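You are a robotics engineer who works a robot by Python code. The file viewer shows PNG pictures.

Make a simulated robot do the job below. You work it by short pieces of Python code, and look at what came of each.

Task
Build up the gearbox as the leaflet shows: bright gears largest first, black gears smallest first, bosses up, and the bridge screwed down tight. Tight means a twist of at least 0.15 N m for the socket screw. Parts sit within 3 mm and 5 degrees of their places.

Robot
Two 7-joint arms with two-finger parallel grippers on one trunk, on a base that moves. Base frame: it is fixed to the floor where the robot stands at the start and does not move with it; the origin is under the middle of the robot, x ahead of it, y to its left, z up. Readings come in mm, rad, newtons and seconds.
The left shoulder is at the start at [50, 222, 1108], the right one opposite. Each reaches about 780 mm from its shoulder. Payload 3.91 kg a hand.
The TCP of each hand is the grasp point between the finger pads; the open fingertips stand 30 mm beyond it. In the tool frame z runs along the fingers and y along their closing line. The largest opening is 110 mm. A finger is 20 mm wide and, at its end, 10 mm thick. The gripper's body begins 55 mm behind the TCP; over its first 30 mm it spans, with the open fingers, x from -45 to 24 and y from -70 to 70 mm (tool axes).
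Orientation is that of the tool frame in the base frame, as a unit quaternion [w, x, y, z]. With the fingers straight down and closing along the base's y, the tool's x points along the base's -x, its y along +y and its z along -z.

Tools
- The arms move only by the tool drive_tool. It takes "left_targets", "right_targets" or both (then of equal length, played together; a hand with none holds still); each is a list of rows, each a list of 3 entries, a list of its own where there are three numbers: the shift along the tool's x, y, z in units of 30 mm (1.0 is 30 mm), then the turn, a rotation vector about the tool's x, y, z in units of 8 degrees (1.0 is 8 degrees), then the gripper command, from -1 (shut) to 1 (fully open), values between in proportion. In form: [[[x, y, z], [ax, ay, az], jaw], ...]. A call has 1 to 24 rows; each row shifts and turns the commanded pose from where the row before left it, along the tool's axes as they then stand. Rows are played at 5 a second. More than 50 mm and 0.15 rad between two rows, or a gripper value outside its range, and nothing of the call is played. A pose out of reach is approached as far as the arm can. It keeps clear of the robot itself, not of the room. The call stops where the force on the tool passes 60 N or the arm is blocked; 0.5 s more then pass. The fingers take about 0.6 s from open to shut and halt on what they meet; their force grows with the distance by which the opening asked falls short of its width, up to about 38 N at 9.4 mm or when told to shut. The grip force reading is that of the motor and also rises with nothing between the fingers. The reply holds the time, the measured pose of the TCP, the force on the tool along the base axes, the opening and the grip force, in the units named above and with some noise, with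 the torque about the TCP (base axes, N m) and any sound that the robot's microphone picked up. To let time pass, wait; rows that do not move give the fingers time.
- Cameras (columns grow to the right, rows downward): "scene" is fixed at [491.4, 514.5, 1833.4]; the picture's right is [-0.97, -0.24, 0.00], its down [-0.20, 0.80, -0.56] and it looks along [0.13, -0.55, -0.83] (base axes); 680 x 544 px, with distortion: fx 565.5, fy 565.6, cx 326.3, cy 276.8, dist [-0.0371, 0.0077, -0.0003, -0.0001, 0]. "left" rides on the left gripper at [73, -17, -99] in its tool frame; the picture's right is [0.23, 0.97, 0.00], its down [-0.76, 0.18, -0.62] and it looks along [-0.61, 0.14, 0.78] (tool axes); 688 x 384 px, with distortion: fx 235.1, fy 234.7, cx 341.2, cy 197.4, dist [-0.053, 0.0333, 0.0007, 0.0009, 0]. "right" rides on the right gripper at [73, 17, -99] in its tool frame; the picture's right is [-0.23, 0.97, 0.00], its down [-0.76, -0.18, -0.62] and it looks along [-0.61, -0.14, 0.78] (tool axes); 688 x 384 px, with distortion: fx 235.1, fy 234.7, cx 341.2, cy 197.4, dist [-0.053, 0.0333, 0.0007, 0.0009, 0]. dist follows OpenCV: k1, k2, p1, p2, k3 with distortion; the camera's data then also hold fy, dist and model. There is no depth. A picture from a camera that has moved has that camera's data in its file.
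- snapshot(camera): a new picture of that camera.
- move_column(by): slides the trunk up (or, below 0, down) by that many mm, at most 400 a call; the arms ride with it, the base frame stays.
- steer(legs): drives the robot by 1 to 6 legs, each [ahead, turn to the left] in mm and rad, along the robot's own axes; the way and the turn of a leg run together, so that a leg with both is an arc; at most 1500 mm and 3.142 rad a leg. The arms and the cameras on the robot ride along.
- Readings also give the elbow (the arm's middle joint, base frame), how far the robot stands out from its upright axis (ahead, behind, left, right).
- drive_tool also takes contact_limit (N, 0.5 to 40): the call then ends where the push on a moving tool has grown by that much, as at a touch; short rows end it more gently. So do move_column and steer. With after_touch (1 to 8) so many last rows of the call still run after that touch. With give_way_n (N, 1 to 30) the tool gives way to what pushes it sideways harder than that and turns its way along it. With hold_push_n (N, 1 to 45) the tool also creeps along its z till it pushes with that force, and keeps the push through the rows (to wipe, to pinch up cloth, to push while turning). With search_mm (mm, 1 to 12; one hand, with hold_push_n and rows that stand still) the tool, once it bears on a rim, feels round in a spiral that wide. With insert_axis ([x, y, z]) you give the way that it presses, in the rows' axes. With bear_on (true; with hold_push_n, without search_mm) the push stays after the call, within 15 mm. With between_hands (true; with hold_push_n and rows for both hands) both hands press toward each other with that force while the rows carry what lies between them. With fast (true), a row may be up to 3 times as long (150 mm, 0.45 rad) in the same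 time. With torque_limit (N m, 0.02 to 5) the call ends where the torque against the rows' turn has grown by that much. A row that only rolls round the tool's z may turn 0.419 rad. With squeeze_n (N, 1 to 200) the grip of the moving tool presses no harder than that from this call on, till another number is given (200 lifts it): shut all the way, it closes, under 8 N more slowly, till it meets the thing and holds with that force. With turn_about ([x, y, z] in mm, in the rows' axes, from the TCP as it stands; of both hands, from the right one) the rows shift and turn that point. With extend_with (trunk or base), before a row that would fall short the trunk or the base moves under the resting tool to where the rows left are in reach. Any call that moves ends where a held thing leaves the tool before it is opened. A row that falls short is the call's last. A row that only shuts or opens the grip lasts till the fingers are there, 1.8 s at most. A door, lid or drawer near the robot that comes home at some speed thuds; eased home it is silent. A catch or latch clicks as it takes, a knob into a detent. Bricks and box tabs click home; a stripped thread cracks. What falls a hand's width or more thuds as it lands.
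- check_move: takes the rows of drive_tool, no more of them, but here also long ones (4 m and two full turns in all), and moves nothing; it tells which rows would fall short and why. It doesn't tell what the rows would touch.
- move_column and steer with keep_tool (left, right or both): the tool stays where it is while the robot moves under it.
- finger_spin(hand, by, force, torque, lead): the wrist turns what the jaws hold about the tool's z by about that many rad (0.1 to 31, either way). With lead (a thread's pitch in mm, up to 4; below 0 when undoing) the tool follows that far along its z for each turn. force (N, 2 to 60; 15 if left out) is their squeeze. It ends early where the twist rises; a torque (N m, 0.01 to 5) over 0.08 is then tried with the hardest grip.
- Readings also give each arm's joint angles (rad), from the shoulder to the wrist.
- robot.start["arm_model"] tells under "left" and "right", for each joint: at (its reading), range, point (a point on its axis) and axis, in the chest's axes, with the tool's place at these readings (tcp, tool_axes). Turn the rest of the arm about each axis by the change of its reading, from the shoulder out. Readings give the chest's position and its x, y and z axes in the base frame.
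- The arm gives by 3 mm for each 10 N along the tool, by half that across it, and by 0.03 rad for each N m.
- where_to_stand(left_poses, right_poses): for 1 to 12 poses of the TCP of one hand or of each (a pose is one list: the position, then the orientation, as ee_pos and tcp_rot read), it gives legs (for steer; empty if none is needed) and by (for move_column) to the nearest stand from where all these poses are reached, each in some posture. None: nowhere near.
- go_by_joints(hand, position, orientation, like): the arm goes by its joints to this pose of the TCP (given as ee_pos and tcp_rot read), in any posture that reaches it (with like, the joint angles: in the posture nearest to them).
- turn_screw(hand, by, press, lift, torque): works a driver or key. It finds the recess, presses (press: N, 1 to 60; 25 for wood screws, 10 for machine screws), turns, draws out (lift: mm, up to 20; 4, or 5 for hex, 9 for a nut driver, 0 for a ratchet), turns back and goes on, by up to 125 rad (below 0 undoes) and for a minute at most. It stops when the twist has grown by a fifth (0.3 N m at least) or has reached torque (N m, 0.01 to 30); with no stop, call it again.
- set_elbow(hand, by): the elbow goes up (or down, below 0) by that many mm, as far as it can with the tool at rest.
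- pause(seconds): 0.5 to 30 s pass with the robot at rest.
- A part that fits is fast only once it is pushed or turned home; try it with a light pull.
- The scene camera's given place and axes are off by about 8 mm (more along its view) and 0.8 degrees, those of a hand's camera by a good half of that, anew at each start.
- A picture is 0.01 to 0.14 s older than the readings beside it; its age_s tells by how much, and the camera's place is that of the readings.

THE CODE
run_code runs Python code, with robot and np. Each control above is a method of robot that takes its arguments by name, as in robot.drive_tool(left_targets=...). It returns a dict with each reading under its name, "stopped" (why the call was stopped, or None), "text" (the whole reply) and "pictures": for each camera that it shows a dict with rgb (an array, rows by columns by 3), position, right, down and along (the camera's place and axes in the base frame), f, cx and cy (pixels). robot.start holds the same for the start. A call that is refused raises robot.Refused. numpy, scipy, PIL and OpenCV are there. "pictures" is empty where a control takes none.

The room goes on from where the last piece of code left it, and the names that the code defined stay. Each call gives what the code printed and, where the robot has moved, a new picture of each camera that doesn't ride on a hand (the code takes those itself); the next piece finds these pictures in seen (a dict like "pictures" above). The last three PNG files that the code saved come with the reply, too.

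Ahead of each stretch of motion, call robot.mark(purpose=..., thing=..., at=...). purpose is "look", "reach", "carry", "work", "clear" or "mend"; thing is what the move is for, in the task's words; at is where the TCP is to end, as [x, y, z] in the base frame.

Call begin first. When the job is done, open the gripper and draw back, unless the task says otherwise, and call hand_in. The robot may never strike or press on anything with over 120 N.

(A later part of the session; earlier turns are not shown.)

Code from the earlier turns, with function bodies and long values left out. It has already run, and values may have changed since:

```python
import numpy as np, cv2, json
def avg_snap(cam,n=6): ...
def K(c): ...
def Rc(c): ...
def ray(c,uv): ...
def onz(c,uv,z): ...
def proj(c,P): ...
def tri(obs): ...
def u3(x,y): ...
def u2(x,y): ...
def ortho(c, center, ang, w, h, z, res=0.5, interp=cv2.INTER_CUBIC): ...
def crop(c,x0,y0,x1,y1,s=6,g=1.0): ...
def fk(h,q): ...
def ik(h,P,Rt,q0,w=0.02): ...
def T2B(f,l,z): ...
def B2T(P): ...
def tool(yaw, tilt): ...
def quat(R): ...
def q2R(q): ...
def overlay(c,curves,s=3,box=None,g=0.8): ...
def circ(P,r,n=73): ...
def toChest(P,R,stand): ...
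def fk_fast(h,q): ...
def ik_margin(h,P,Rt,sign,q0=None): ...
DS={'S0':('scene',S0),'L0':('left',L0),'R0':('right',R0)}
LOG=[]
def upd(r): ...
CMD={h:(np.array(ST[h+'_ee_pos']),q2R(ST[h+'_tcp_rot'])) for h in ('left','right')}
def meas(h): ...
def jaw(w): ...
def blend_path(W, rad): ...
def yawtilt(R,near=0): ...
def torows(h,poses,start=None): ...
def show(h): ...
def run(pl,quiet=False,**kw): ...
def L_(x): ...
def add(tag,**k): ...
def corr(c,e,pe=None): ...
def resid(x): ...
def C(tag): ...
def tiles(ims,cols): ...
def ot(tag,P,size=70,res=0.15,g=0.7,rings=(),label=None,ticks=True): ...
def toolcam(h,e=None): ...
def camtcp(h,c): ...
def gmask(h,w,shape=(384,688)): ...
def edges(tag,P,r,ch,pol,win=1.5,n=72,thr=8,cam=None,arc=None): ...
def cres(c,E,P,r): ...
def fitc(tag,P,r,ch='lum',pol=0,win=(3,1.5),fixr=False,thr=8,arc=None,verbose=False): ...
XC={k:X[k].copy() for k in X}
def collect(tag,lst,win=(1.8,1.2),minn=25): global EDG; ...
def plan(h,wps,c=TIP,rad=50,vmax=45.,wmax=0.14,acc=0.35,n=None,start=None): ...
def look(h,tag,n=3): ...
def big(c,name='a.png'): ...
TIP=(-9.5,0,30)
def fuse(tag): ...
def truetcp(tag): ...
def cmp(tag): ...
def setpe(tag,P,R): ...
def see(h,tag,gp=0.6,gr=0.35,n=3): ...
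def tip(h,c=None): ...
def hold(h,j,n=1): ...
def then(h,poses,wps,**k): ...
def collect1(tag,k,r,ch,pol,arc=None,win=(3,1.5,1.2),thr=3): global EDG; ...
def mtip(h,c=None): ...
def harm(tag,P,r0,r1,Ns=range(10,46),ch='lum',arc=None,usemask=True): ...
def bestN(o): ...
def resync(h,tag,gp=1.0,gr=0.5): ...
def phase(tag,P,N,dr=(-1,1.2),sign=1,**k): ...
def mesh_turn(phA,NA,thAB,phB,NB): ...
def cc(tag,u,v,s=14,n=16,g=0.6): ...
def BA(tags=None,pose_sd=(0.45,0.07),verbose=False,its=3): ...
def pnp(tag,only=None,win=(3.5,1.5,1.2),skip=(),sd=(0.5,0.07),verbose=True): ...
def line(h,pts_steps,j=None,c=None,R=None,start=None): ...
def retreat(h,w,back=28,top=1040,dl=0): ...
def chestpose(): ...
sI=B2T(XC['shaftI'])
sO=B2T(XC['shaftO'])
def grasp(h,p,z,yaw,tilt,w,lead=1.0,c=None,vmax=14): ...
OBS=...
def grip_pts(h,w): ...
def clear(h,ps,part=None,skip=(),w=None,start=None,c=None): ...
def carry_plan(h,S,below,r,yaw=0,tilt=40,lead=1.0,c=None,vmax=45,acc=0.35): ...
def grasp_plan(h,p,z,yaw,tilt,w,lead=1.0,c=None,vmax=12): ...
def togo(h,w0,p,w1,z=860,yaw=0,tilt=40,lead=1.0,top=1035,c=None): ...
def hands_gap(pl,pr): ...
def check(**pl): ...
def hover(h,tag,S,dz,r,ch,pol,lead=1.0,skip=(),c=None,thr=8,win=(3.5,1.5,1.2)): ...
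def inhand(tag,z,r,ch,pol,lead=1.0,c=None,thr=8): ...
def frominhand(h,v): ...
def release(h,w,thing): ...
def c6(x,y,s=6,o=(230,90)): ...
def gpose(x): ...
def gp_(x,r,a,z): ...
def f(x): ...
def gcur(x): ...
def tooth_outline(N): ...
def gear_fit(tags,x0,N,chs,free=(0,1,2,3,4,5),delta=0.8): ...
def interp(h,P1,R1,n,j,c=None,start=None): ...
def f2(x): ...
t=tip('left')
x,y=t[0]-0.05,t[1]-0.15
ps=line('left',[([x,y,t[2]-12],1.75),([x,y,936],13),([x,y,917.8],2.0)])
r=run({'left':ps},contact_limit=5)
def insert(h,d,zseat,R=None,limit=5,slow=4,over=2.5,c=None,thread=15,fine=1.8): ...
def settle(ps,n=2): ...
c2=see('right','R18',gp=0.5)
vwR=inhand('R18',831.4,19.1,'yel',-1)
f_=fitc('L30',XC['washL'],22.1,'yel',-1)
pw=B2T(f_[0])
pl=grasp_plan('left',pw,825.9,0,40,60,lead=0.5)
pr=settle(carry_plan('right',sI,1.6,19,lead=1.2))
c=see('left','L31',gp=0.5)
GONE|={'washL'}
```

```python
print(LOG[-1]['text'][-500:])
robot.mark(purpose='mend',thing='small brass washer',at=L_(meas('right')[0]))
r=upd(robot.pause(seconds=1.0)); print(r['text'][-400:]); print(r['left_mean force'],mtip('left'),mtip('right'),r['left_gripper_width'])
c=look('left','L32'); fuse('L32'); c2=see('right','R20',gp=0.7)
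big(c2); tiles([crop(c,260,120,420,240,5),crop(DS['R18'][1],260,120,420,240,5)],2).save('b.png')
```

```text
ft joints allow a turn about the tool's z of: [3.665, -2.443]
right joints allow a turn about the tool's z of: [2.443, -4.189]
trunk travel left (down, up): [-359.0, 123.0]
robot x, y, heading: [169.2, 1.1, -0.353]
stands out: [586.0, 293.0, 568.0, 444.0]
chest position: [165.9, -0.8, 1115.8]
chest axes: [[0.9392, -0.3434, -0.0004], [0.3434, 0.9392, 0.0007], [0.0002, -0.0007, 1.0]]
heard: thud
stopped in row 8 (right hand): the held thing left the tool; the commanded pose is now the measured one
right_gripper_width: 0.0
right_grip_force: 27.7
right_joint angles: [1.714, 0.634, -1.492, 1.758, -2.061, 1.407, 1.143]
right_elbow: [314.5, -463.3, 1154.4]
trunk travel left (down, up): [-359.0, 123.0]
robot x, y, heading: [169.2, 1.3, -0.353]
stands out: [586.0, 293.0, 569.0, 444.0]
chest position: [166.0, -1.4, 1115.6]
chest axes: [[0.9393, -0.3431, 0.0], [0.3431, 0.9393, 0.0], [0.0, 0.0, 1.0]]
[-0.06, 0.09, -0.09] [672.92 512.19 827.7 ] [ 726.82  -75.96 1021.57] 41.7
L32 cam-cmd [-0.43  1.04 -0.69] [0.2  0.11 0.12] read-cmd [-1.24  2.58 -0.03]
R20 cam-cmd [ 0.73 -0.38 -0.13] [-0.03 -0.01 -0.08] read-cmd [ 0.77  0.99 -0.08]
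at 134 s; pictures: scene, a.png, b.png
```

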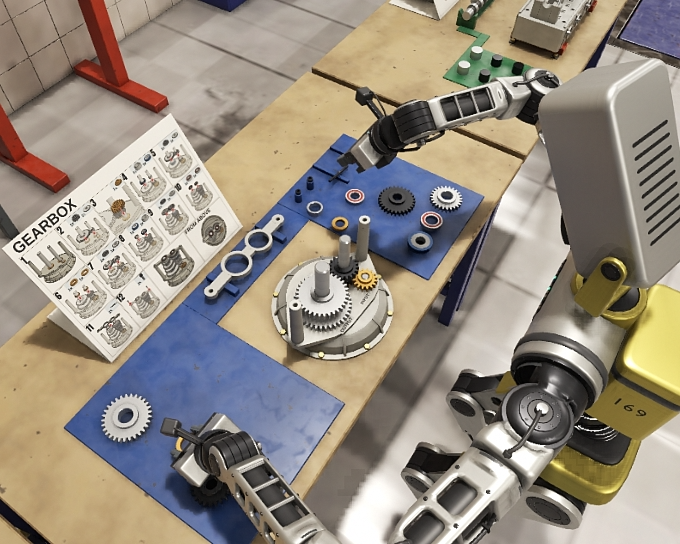

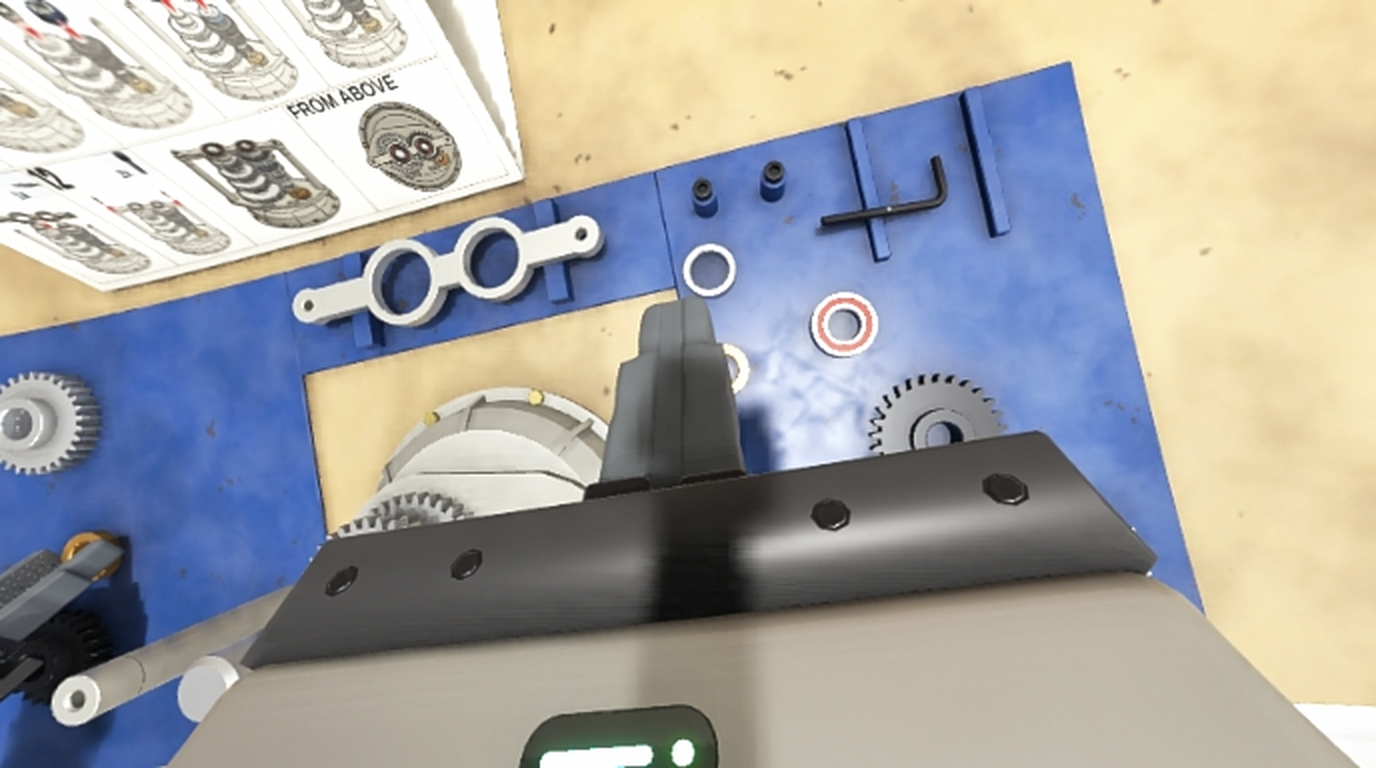

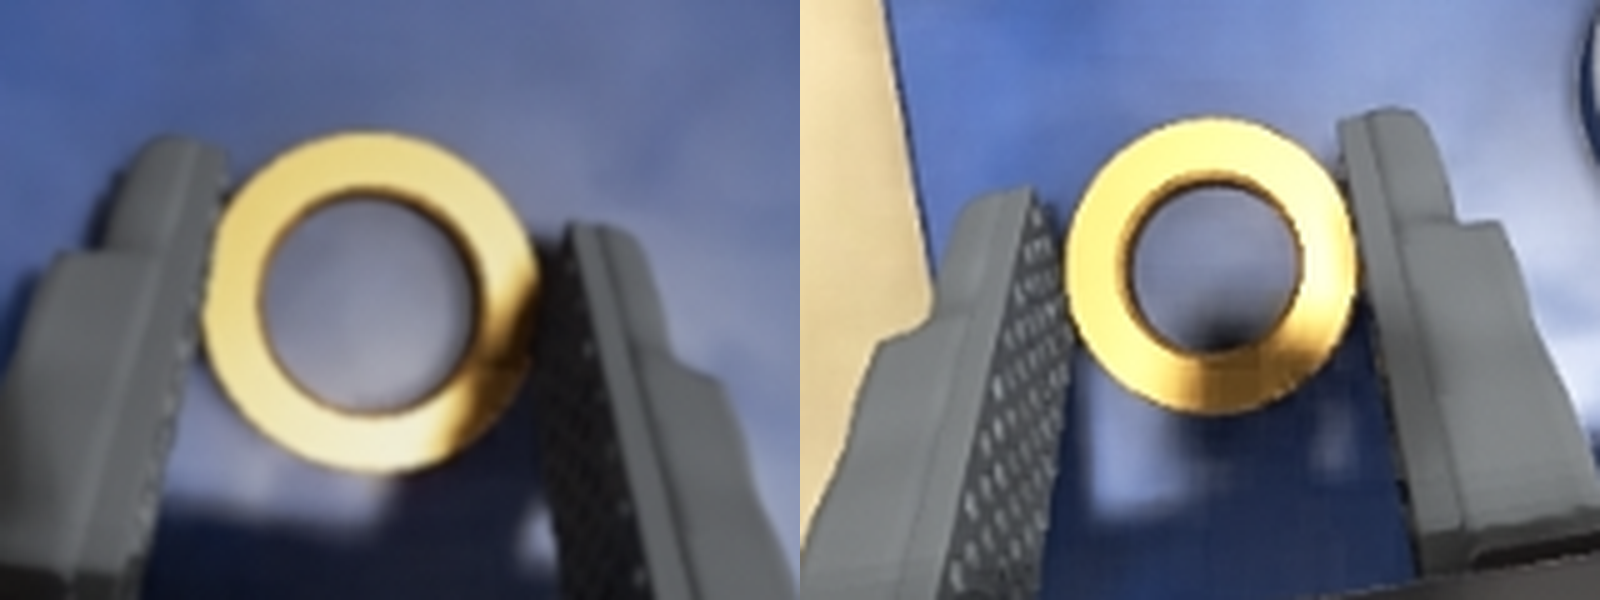

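```python
VT=(0,0,30)
for stand in [(156,57,1112),(156,57,1180),(230,57,1180)]:
    print(stand)
    for h,lst in [('left',[(T2B(625,l,z),0,0,'sh%d_%d'%(l,z)) for l in (153,75) for z in (930,1050)]+[(np.r_[XC[k][:2],830],y,t,k) for k,y,t in [('washL',0,0),('B3',0,0),('W3',0,0),('W3',20,20)]]),
              ('right',[(T2B(625,l,z),0,0,'sh%d_%d'%(l,z)) for l in (153,75) for z in (930,1050)]+[(np.r_[XC[k][:2],830],y,t,k) for k,y,t in [('washR',0,0),('blueR',0,0),('sleeveA',0,0),('sleeveA',0,15),('redS',0,0),('scr1',0,0)]])]:
        for P,y,t_,k in lst:
            R=tool(y,t_); Pc,Rch=toChest(P-R@np.array(VT),R,stand); q,e,m=ik_margin(h,Pc,Rch,1,np.array([1.5,0.6,-1.4,1.7,-1.8,1.5,1.2]))
            print('  ',h,k,t_,round(e,1),round(m,2),q)
```

```text
(156, 57, 1112)
   left sh153_930 0 0.0 0.5 [ 1.78  0.48 -1.73  1.59 -1.39  1.51  1.09]
   left sh153_1050 0 0.0 0.42 [ 2.13  0.41 -1.86  1.45 -1.06  1.59  0.97]
   left sh75_930 0 0.0 0.57 [ 1.83  0.23 -1.81  1.43 -1.29  1.44  1.15]
   left sh75_1050 0 0.0 0.42 [ 2.09  0.18 -1.82  1.29 -1.04  1.59  1.04]
   left washL 0 0.0 0.59 [ 1.48  0.98 -1.65  1.06 -1.54  1.41  0.08]
   left B3 0 0.0 0.6 [ 1.43  1.29 -1.6   1.43 -1.59  1.41  0.14]
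   left W3 0 46.4 0.1 [ 1.44  0.47 -1.31  0.14 -1.8   1.33 -0.34]
   left W3 20 0.0 0.47 [ 1.37  0.66 -1.37  0.5  -1.79  1.13  0.2 ]
   right sh153_930 0 0.0 0.26 [ 1.75 -0.14 -1.71  1.05 -1.33  1.52  1.17]
   right sh153_1050 0 0.0 0.19 [ 2.04 -0.21 -1.78  0.86 -1.03  1.65  1.04]
   right sh75_930 0 0.0 0.52 [ 1.83  0.12 -1.81  1.34 -1.27  1.44  1.17]
   right sh75_1050 0 0.0 0.45 [ 2.12  0.06 -1.88  1.19 -0.96  1.56  1.03]
   right washR 0 0.0 0.59 [ 1.52  0.32 -1.71  0.93 -1.52  1.42  0.61]
   right blueR 0 0.0 0.52 [ 1.49  0.88 -1.69  1.99 -1.69  1.43  1.12]
   right sleeveA 0 16.3 0.1 [ 1.46 -0.07 -1.44  0.14 -1.73  1.42  0.21]
   right sleeveA 15 0.0 0.65 [ 1.46  0.24 -1.6   0.81 -1.76  1.23  0.6 ]
   right redS 0 0.0 0.54 [ 1.46  0.44 -1.58  0.88 -1.62  1.47  0.45]
   right scr1 0 51.7 0.1 [ 1.46  0.02 -1.42  0.14 -1.74  1.3   0.11]
(156, 57, 1180)
   left sh153_930 0 0.0 0.55 [ 1.59  0.48 -1.7   1.59 -1.55  1.45  1.11]
   left sh153_1050 0 0.0 0.52 [ 1.99  0.44 -1.87  1.55 -1.19  1.48  1.03]
   left sh75_930 0 0.0 0.61 [ 1.64  0.24 -1.77  1.44 -1.47  1.4   1.18]
   left sh75_1050 0 0.0 0.51 [ 1.95  0.22 -1.81  1.39 -1.18  1.49  1.11]
   left washL 0 0.0 0.68 [ 1.26  0.92 -1.49  0.96 -1.63  1.33  0.05]
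   left B3 0 0.0 0.77 [ 1.26  1.23 -1.59  1.35 -1.6   1.24  0.12]
   left W3 0 54.3 0.1 [ 1.31  0.46 -1.2   0.14 -1.87  1.2  -0.34]
   left W3 20 2.4 0.1 [ 1.26  0.46 -1.04  0.14 -1.99  1.   -0.  ]
   right sh153_930 0 0.0 0.26 [ 1.57 -0.14 -1.68  1.05 -1.52  1.47  1.18]
   right sh153_1050 0 0.0 0.24 [ 1.88 -0.16 -1.74  1.   -1.19  1.56  1.13]
   right sh75_930 0 0.0 0.53 [ 1.63  0.13 -1.76  1.34 -1.47  1.41  1.2 ]
   right sh75_1050 0 0.0 0.48 [ 1.91  0.11 -1.76  1.3  -1.21  1.53  1.14]
   right washR 0 0.0 0.64 [ 1.33  0.28 -1.58  0.82 -1.69  1.36  0.56]
   right blueR 0 0.0 0.6 [ 1.35  0.84 -1.74  1.91 -1.83  1.31  1.12]
   right sleeveA 0 24.3 0.1 [ 1.34 -0.07 -1.37  0.14 -1.83  1.29  0.21]
   right sleeveA 15 0.0 0.58 [ 1.31  0.18 -1.52  0.66 -1.87  1.14  0.54]
   right redS 0 0.0 0.64 [ 1.32  0.38 -1.52  0.76 -1.7   1.37  0.39]
   right scr1 0 59.7 0.1 [ 1.35  0.03 -1.45  0.14 -1.73  1.17  0.12]
(230, 57, 1180)
   left sh153_930 0 0.0 0.56 [ 1.6   0.58 -1.71  1.92 -1.59  1.45  1.34]
   left sh153_1050 0 0.0 0.57 [ 2.06  0.55 -1.85  1.88 -1.17  1.44  1.24]
   left sh75_930 0 0.0 0.56 [ 1.6   0.33 -1.7   1.77 -1.57  1.45  1.44]
   left sh75_1050 0 0.0 0.55 [ 1.99  0.31 -1.76  1.73 -1.18  1.46  1.36]
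   left washL 0 0.0 0.74 [ 1.24  1.19 -1.55  1.4  -1.64  1.26  0.21]
   left B3 0 0.0 0.82 [ 1.07  1.47 -1.46  1.65 -1.66  1.19  0.2 ]
   left W3 0 5.7 0.1 [ 1.31  0.51 -1.33  0.14 -1.71  1.34 -0.39]
   left W3 20 0.0 0.98 [ 1.14  0.97 -1.35  1.06 -1.88  1.02  0.49]
   right sh153_930 0 0.0 0.35 [ 1.59 -0.05 -1.7   1.42 -1.53  1.45  1.47]
   right sh153_1050 0 0.0 0.34 [ 1.96 -0.07 -1.74  1.38 -1.15  1.47  1.39]
   right sh75_930 0 0.0 0.6 [ 1.65  0.2  -1.76  1.68 -1.51  1.39  1.46]
   right sh75_1050 0 0.0 0.58 [ 2.01  0.19 -1.78  1.63 -1.14  1.43  1.37]
   right washR 0 0.0 0.64 [ 1.31  0.52 -1.6   1.35 -1.76  1.37  0.86]
   right blueR 0 0.0 0.32 [ 1.26  0.96 -1.72  2.19 -1.96  1.35  1.29]
   right sleeveA 0 0.0 0.64 [ 1.33  0.27 -1.58  0.86 -1.7   1.37  0.61]
   right sleeveA 15 0.0 0.79 [ 1.27  0.45 -1.55  1.26 -2.    1.22  0.89]
   right redS 0 0.0 0.66 [ 1.31  0.65 -1.59  1.32 -1.73  1.35  0.69]
   right scr1 0 6.0 0.1 [ 1.33  0.02 -1.35  0.14 -1.82  1.35  0.12]
at 134 s; pictures: none, as the robot has not moved
```

```python
S5=look('scene','S5',6)
P=onz(C('S5'),np.array([340,224.]),831.4); f_=fitc('S5',P,19.1,'yel',-1,win=(3,1.5,1.2)); XC['washR']=f_[0]; pw=B2T(f_[0]); print(pw,f_[1:])
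CMD['left']=(0.5*(meas('left')[0]+camtcp('left',DS['L32'][1])[0]),CMD['left'][1])
pL_=B2T(XC['washL'])
robot.mark(purpose='mend',thing='brass washers',at=L_(T2B(pw[0],pw[1],856)))
run({'left':hold('left',jaw(60))},quiet=True)
pl=settle(plan('left',[[pL_[0]+6,pL_[1],848,0,28,jaw(60)],[pL_[0],pL_[1],848,0,0,jaw(60)]],VT,rad=10))
pr=settle(plan('right',[[pw[0],pw[1],900,0,6,jaw(54)],[pw[0],pw[1],850,0,0,jaw(54)]],VT,rad=30),1)
print([L_(B2T(p[0]+p[1]@np.array(TIP))) for p in pl])
clear('right',pr,c=VT); assert check(left=pl,right=pr)
run({'left':pl,'right':pr})
c=see('left','L33',gp=0.8); c2=see('right','R21',gp=0.8)
pnp('R21'); big(c2); big(c,'b.png')
print(tip('left',VT),tip('right',VT))
fL=fitc('L33',XC['washL'],22.1,'yel',-1); fR=fitc('R21',XC['washR'],19.1,'yel',-1); print(B2T(fL[0]),fL[1:],B2T(fR[0]),fR[1:])
```

```text
[733.44 -78.52 831.4 ] (np.float64(19.154812158699666), 72, np.float64(0.09729618139060664))
[[672.8, 511.6, 829.6], [671.8, 511.3, 835.4], [670.1, 511.0, 840.4], [668.4, 510.9, 843.6], [666.7, 510.9, 845.6], [665.0, 510.9, 847.0], [664.0, 510.9, 847.7], [663.6, 510.9, 848.0], [663.6, 510.9, 848.0], [663.6, 510.9, 848.0]]
right 9 rows; clearance [('postR', 31.4, 3), ('base', 61.6, 5), ('B2', 75.8, 4), ('shaftI', 83.4, 0)]
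every row is in reach
left t 136.3 tcpT [673.49 508.83 877.8 ] yt [ 0.08 -0.21] err [ 0.35 -2.02 -0.2 ] [-0.15  0.21  0.08] F [ 0.29 -0.21 -0.1 ] w 59.5 g 0.0 q [ 1.63  0.98 -1.82  1.08 -1.44  1.41  0.09]
right t 136.3 tcpT [733.91 -78.21 881.1 ] yt [-0.04  0.13] err [0.47 0.32 1.1 ] [-0.09 -0.13 -0.04] F [-0.26  0.12 -0.2 ] w 53.9 g 0.0 q [ 1.48  0.31 -1.53  0.97 -1.65  1.53  0.66]
L33 cam-cmd [ 0.05 -0.1  -0.31] [-0.15  0.19  0.06] read-cmd [ 0.35 -2.02 -0.2 ]
R21 cam-cmd [-0.2   1.04  0.18] [-0.17 -0.06  0.03] read-cmd [0.47 0.32 1.1 ]
pnp [ 0.68  0.42 -0.38] [-0.04 -0.07  0.05] redS[-0.1 -0. ] redS[-0.  0.] sleeveA[ 0.1 -0.1]
[673.26 509.98 847.8 ] [734.41 -77.66 850.03]
[672.88 510.61 832.03] (np.float64(22.054817465040756), 72, np.float64(0.10972454181113406)) [733.11 -78.27 831.4 ] (np.float64(19.029590679552935), 72, np.float64(0.10650887150377081))
at 136 s; pictures: scene, a.png, b.png
```

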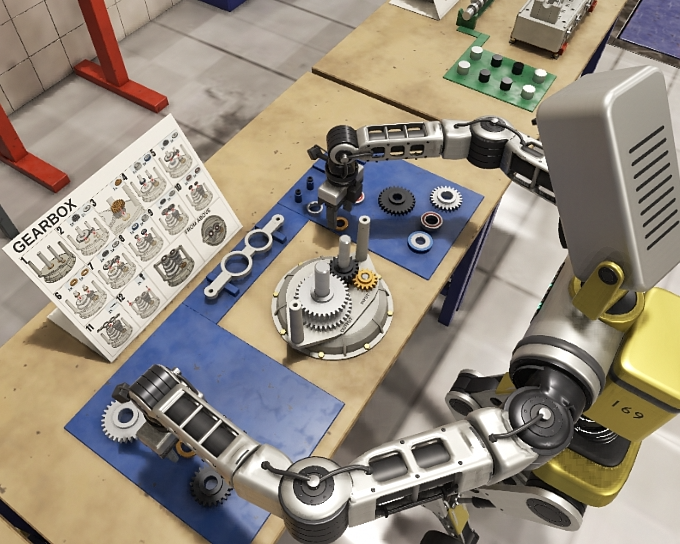

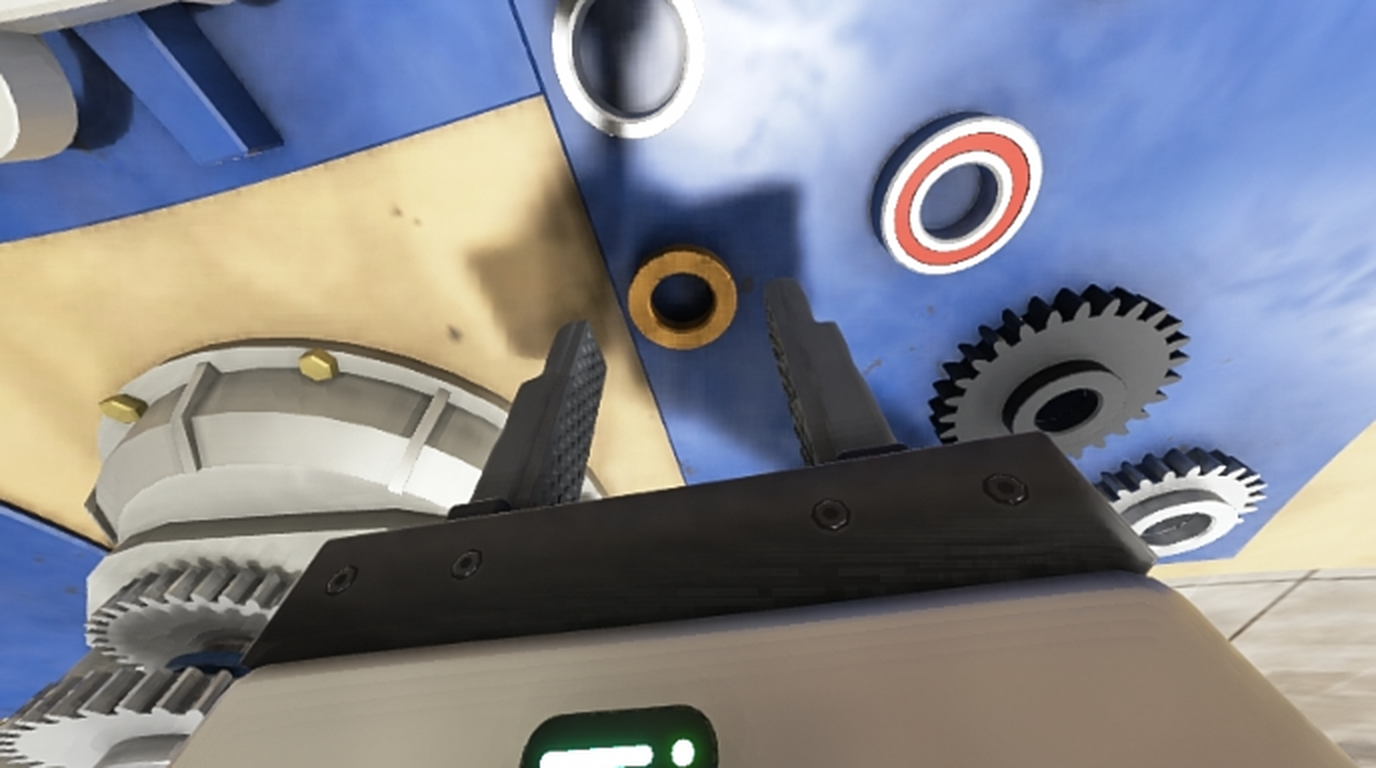

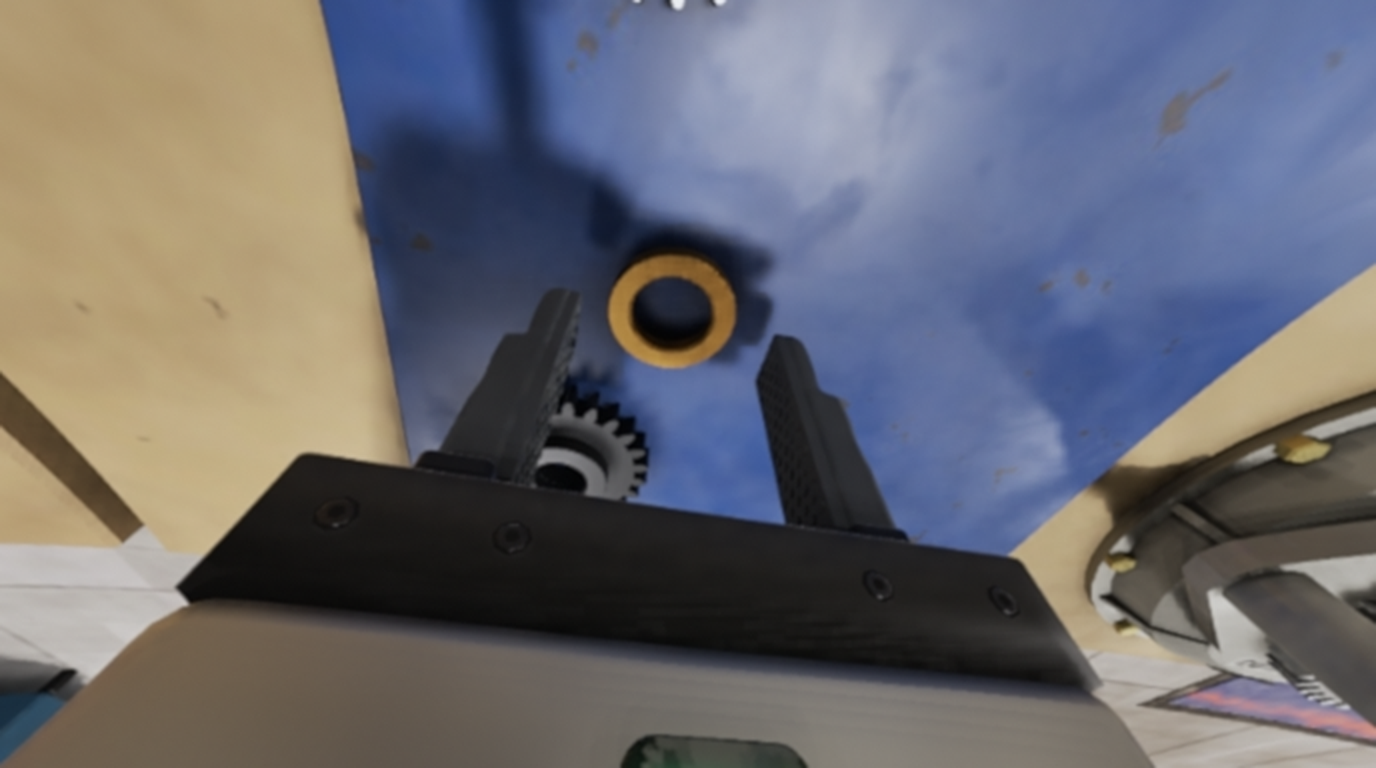

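```python
pl=grasp_plan('left',B2T(fL[0]),825.2,0,0,60,lead=0,c=VT); pr=grasp_plan('right',B2T(fR[0]),825.2,0,0,54,lead=0,c=VT)
n=max(len(pl),len(pr)); pl=[pl[0]]*0+pl[:-1]+[pl[-2]]*(n-len(pl))+pl[-1:]; pr=pr[:-1]+[pr[-2]]*(n-len(pr))+pr[-1:]
r=run({'left':settle(pl),'right':settle(pr)},squeeze_n=22)
print(mtip('left',VT),mtip('right',VT),r.get('left_mean force'),r.get('right_mean force'))
c=see('left','L34',gp=0.5); c2=see('right','R22',gp=0.5); print(tip('left',VT),tip('right',VT))
vwL=inhand('L34',832,22.1,'yel',-1,lead=0,c=VT); vwR=inhand('R22',831.4,19.1,'yel',-1,lead=0,c=VT)
tiles([crop(c,260,120,420,240,5),crop(c2,260,120,420,240,5)],2).save('b.png')
```

```text
left t 139.1 tcpT [671.55 510.04 855.1 ] yt [ 0.08 -0.09] err [-1.33 -0.56 -0.1 ] [-0.13  0.09  0.08] F [ 0.35 -0.09 -0.1 ] w 42.0 g 22.0 q [ 1.58  0.97 -1.82  1.06 -1.44  1.36  0.08]
right t 139.1 tcpT [732.16 -78.95 854.2 ] yt [0.08 0.11] err [-0.95 -0.67 -1.  ] [ 0.02 -0.11  0.08] F [ 0.16 -0.15 -0.6 ] w 36.2 g 22.2 q [ 1.44  0.31 -1.54  0.96 -1.67  1.49  0.65]
[671.51 509.97 825.1 ] [732.22 -78.94 824.2 ] [0.12, -0.1, -0.01] [0.04, 0.09, -0.06]
L34 cam-cmd [-1.3   1.61 -0.71] [-0.2   0.18  0.05] read-cmd [-1.33 -0.56 -0.1 ]
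R22 cam-cmd [-0.23 -0.65 -0.2 ] [0.14 0.12 0.07] read-cmd [-0.95 -0.67 -1.  ]
[672.2  510.84 825.  ] [732.82 -78.59 824.9 ]
in hand [ 0.25 -0.18  7.  ] [22.  44.   0.1]
in hand [ 0.03 -0.23  6.5 ] [18.93 42.    0.1 ]
at 139 s; pictures: scene, b.png
```

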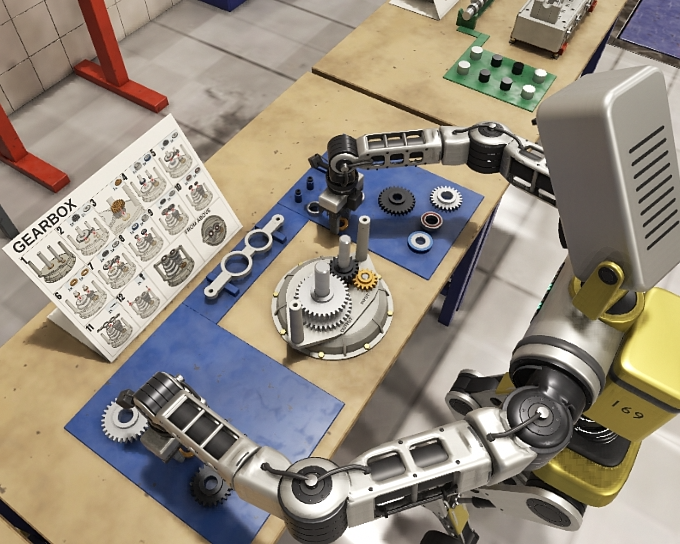

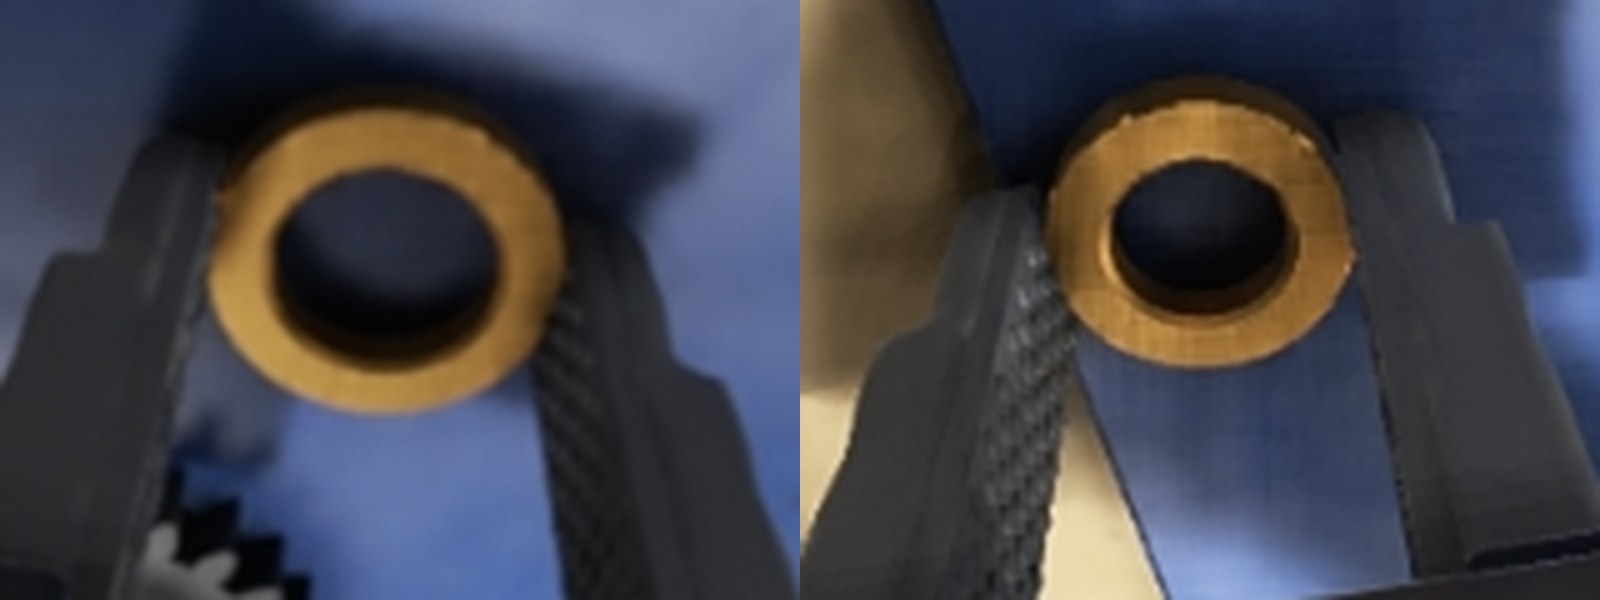

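```python
pr=settle(carry_plan('right',sI,1.3,19,tilt=0,lead=0,c=VT,vmax=36,acc=0.3))
t=tip('left',VT); pl=plan('left',[[t[0],t[1],900,0,0,-1],[650,410,1036,0,0,-1]],VT,rad=40,vmax=30,acc=0.3)
clear('right',pr,(19,-1.3),w=37,c=VT); hands_gap(pl,pr); assert check(left=pl,right=pr)
robot.mark(purpose='carry',thing='small brass washer',at=L_(T2B(sI[0],sI[1],958)))
r=run({'left':pl,'right':pr}); assert not r['stopped']
d,G=hover('right','R23',sI,6.5,19,'yel',-1,lead=0,c=VT); print(frominhand('right',vwR))
big(DS['R23'][1]); tiles([ot('R23',G,50,.1,g=.8),ot('R23',XC['shaftI'],50,.1,g=.8)],2).save('b.png')
```

```text
right 16 rows; clearance [('part-shaftI', 7.0, 13), ('shaftI', 10.3, 13), ('shaftO', 33.8, 13), ('postR', 34.3, 12)]
hands gap (219, 12)
every row is in reach
left t 142.4 tcpT [ 649.74  408.88 1064.5 ] yt [0.19 0.  ] err [-0.26 -1.12 -1.5 ] [0.   0.   0.19] F [-0.4  -0.36 -1.2 ] w 42.0 g 22.5 q [ 2.    0.92 -1.75  1.33 -1.36  1.8   0.41]
right t 142.4 tcpT [ 626.6    75.99 1047.5 ] yt [ 0.08 -0.02] err [0.51 0.76 2.  ] [0.11 0.02 0.08] F [-0.06 -0.13 -0.9 ] w 36.2 g 22.2 q [ 1.8   0.1  -1.46  1.23 -1.4   1.77  1.16]
R23 cam-cmd [-0.7  -0.55  1.98] [0.18 0.02 0.15] read-cmd [0.51 0.76 2.  ]
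pnp [-0.37 -0.05  0.26] [ 0.13 -0.08  0.02] postL[-0.   0.1] postR[-0.1 -0.2] postL[ 0.3 -0.6] postR[0.3 0.1] shaftO[-0.6  0.6] redL[-0.2 -0. ] redL[-0.2  0.1] W4[-0.2  0.2] blueR[-0.1 -0.1]
tip [ 625.7    75.6  1017.35] part [ 625.62   76.41 1023.85] [18.62 29.    0.19] move [ 0.47 -1.18]
[ 625.73   75.34 1023.86]
at 142 s; pictures: scene, a.png, b.png
```

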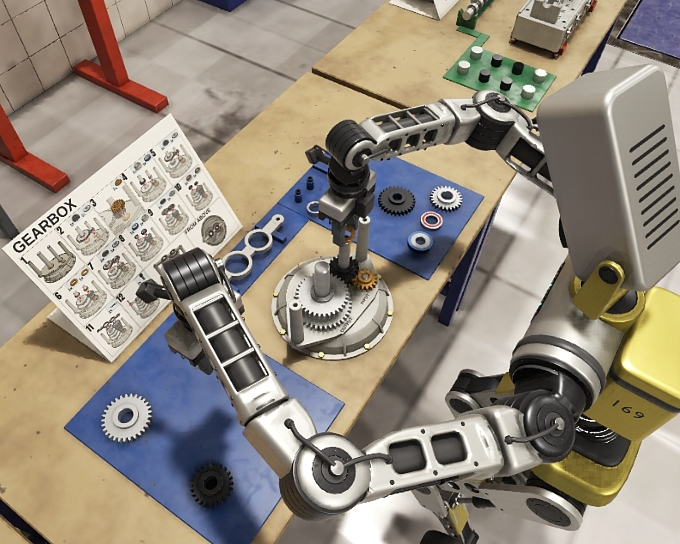

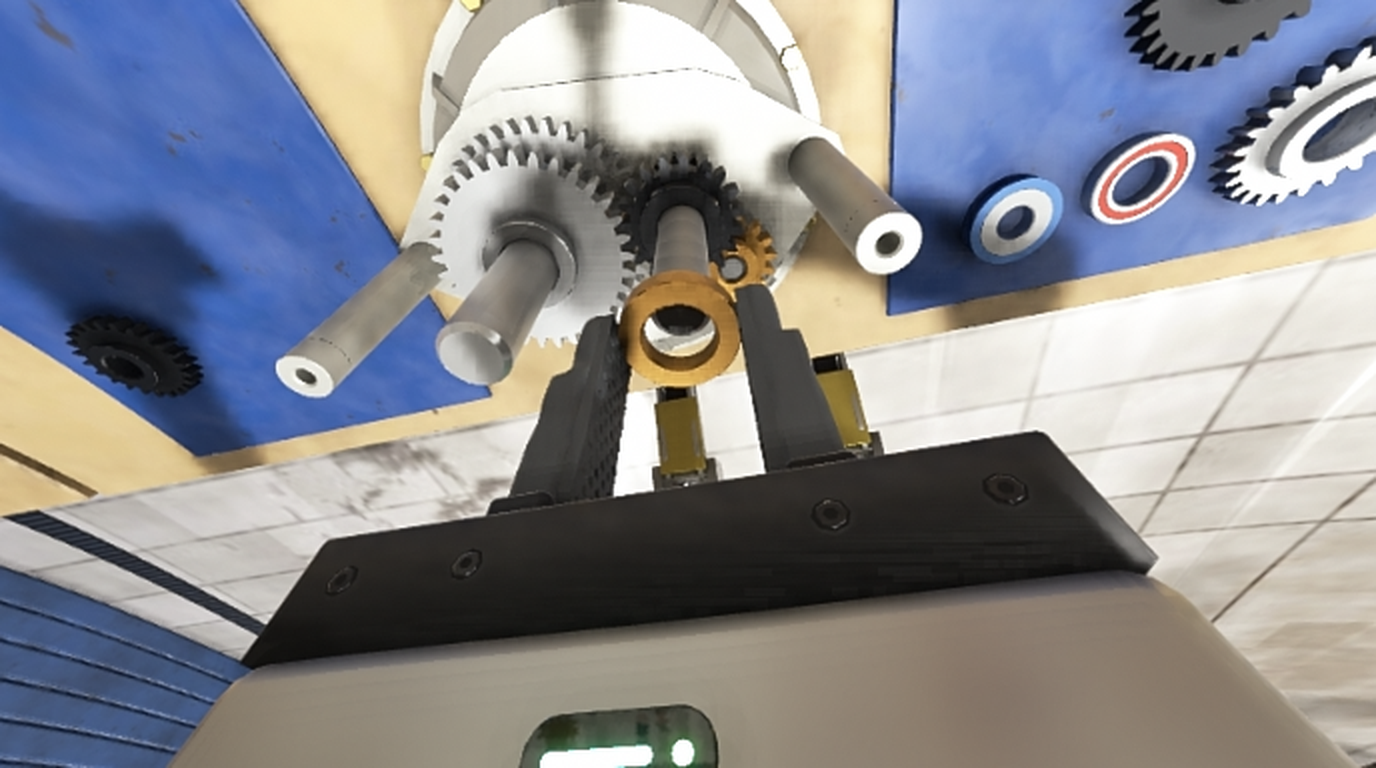

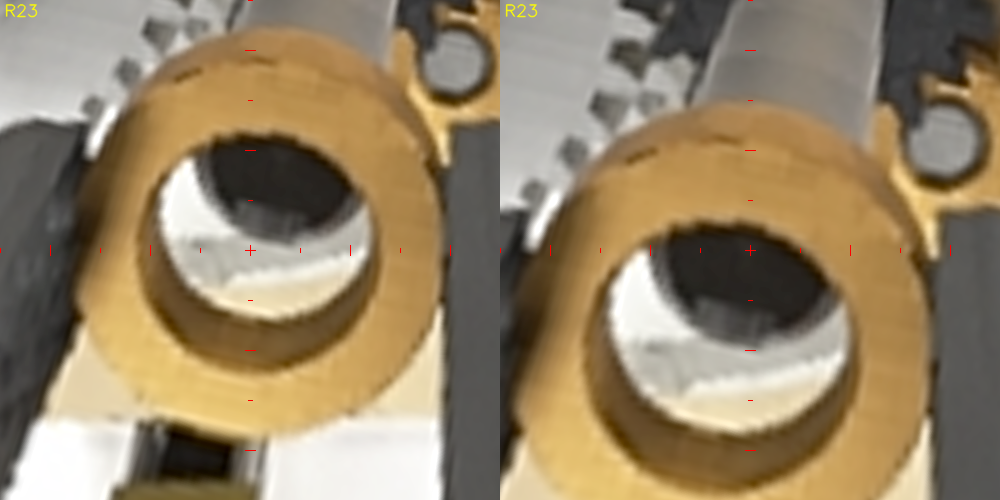

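```python
d=(sI-frominhand('right',vwR))[:2]; print(d)
r=insert('right',d,927.8,c=VT)
c=look('right','R24'); fuse('R24'); P,R=camtcp('right',c); print(B2T(P+R@np.array(VT))); big(c)
```

```text
[ 0.36 -0.11]
STOPPED: stopped in row 18 (right hand): the force on the tool changed by as much as was asked; the commanded pose now lies on the row's line, as far along as the tool got
right t 148.3 tcpT [626.27  76.3  958.3 ] yt [0.08 0.11] err [0. 0. 0.] [0. 0. 0.] F [-0.24 -0.51 -0.4 ] w 36.2 g 22.5 q [ 1.65  0.13 -1.55  1.33 -1.5   1.62  1.2 ]
tip [626.33  76.31 928.3 ] wanted 927.8 meanF None tq [0.0, -0.06, 0.02]
R24 cam-cmd [-1.37 -0.52 -0.85] [0.08 0.2  0.1 ] read-cmd [0. 0. 0.]
[625.61  76.07 927.87]
at 148 s; pictures: scene, a.png
```

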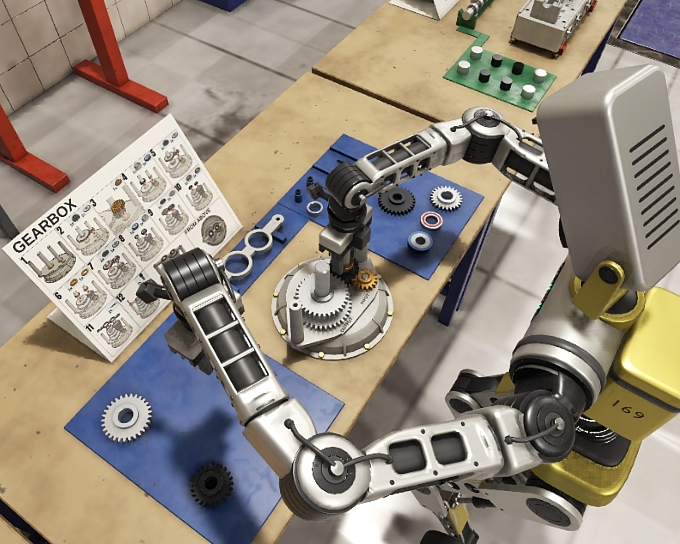

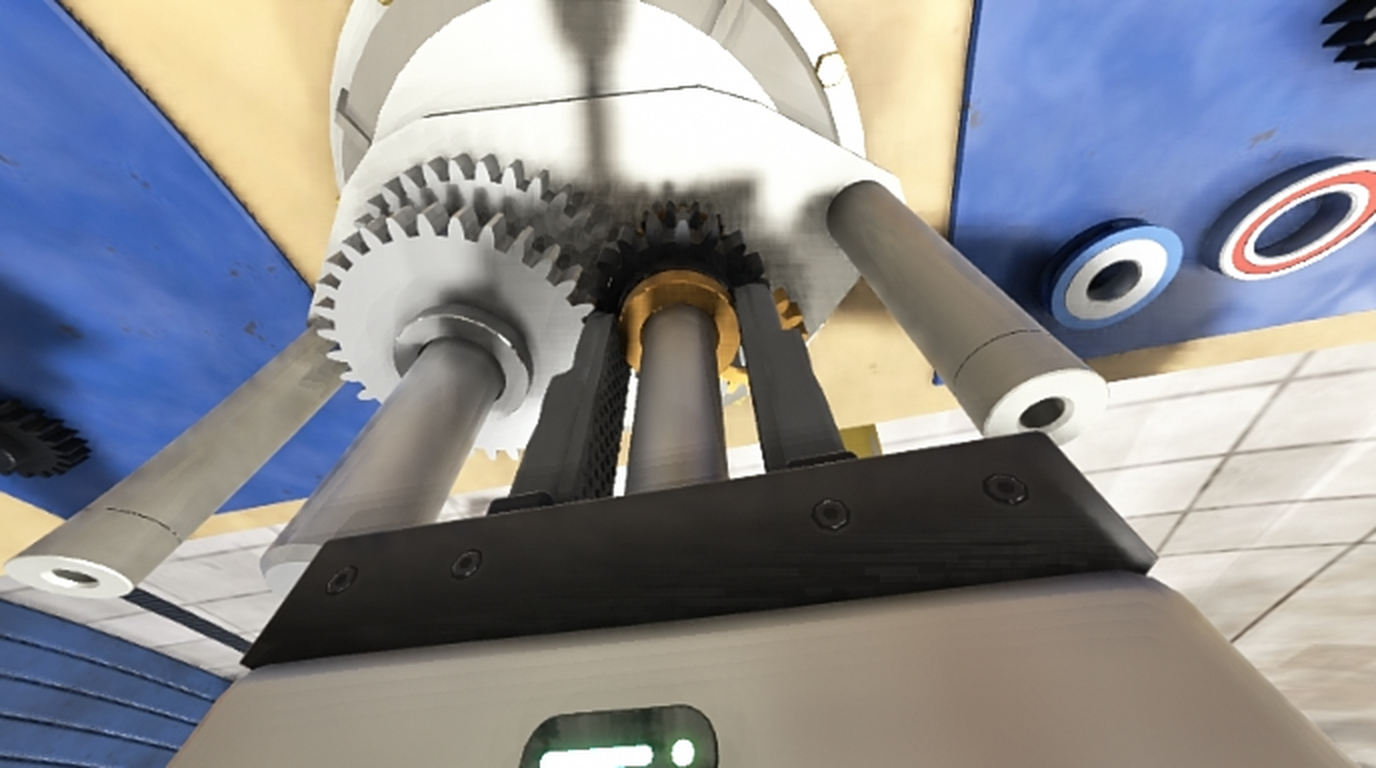

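```python
release('right',52,'small brass washer')
pr=togo('right',52,B2T(XC['blueR']),69,z=856,yaw=-30,tilt=0,lead=0,c=VT)
pl=hold('left',-1,3)+settle(plan('left',[[sO[0],sO[1],1036,0,0,-1],[sO[0],sO[1],1015.5,0,0,-1]],VT,rad=16,vmax=36,acc=0.3))
clear('right',pr,c=VT); clear('left',pl,(22,-1.3),w=42,c=VT); hands_gap(pl,pr); assert check(left=pl,right=pr)
robot.mark(purpose='carry',thing='large brass washer',at=L_(T2B(sO[0],sO[1],958)))
r=run({'left':pl,'right':pr}); assert not r['stopped']
c2=see('right','R25',gp=0.8)
d,G=hover('left','L35',sO,7,22,'yel',-1,lead=0,c=VT); print(frominhand('left',vwL))
big(DS['L35'][1]); tiles([ot('L35',T2B(*frominhand('left',vwL)),50,.1,g=.8),ot('L35',XC['shaftO'],50,.1,g=.8),ot('R25',XC['blueR'],70,.14,g=.8)],3).save('b.png')
```

```text
right 12 rows; clearance [('shaftI', 9.4, 0), ('shaftO', 9.4, 0), ('B2', 11.6, 0), ('W2', 11.6, 0)]
left 16 rows; clearance [('part-shaftO', 7.0, 13), ('shaftO', 9.6, 13), ('shaftI', 33.8, 13), ('postL', 39.7, 12)]
hands gap (189, 13)
every row is in reach
left t 152.2 tcpT [ 625.69  153.03 1043.8 ] yt [0.19 0.  ] err [ 0.64 -0.27 -1.7 ] [0.   0.   0.19] F [ 0.56  0.21 -1.  ] w 42.0 g 22.7 q [ 1.94  0.45 -1.68  1.5  -1.24  1.65  1.04]
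right t 152.2 tcpT [ 552.13 -134.58  884.6 ] yt [-29.8   -0.35] err [ 0.26 -1.35 -1.4 ] [0.36 0.2  0.2 ] F [ 0.03  0.22 -0.2 ] w 69.3 g 0.0 q [ 1.57  0.89 -1.68  2.   -1.61  1.46  1.64]
R25 cam-cmd [-1.72 -1.3  -1.27] [0.37 0.31 0.16] read-cmd [ 0.26 -1.35 -1.4 ]
L35 cam-cmd [ 1.73 -1.48 -1.35] [-0.05  0.03 -0.02] read-cmd [ 0.64 -0.27 -1.7 ]
pnp [-0.2  -1.09  0.04] [0.04 0.02 0.04] postL[-0.1  0.1] postR[ 0.  -0.4] postR[0.2 0.4] redS[-0.1 -0.4] redS[-0.2 -0.3] redL[ 0.2 -0. ] redL[0.1 0.1] W4[0.1 0. ] blueR[-0.4 -0.3]
Traceback (most recent call last):
  File "code82", line 9, in <module>
    d,G=hover('left','L35',sO,7,22,'yel',-1,lead=0,c=VT); print(frominhand('left',vwL))
        ~~~~~^^^^^^^^^^^^^^^^^^^^^^^^^^^^^^^^^^^^^^^^^^^
  File "code55", line 11, in hover
    f=fitc(tag,T2B(t[0]+lead,t[1],t[2]+dz),r,ch,pol,win=win,thr=thr); g=B2T(f[0])
                                                                            ~^^^
TypeError: 'NoneType' object is not subscriptable
at 152 s; pictures: scene
```

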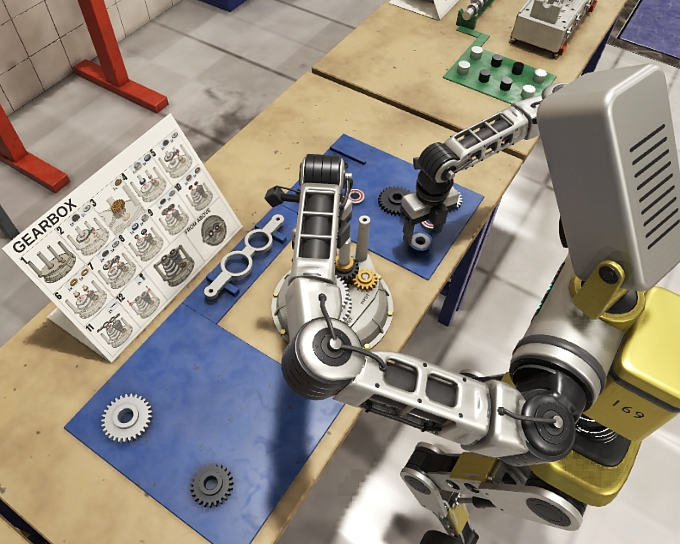

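```python
g=frominhand('left',vwL); print(g,sO,tip('left',VT))
cur=[(circ(T2B(*g),22),(255,0,0)),(circ(T2B(*g),15),(255,0,0)),(circ(XC['shaftO'],11.5),(0,255,0)),(circ(XC['postL'],11),(0,255,0)),(circ(XC['postR'],11),(0,255,0)),(circ(XC['shaftI'],8.6),(0,255,0))]
overlay(C('L35'),cur,5,(180,60,520,270),.8).save('a.png'); big(DS['R25'][1],'b.png')
```

```text
[ 626.    151.34 1021.35] [ 625.06  153.3  1007.22] [ 625.75  151.53 1014.35]
at 152 s; pictures: a.png, b.png
```

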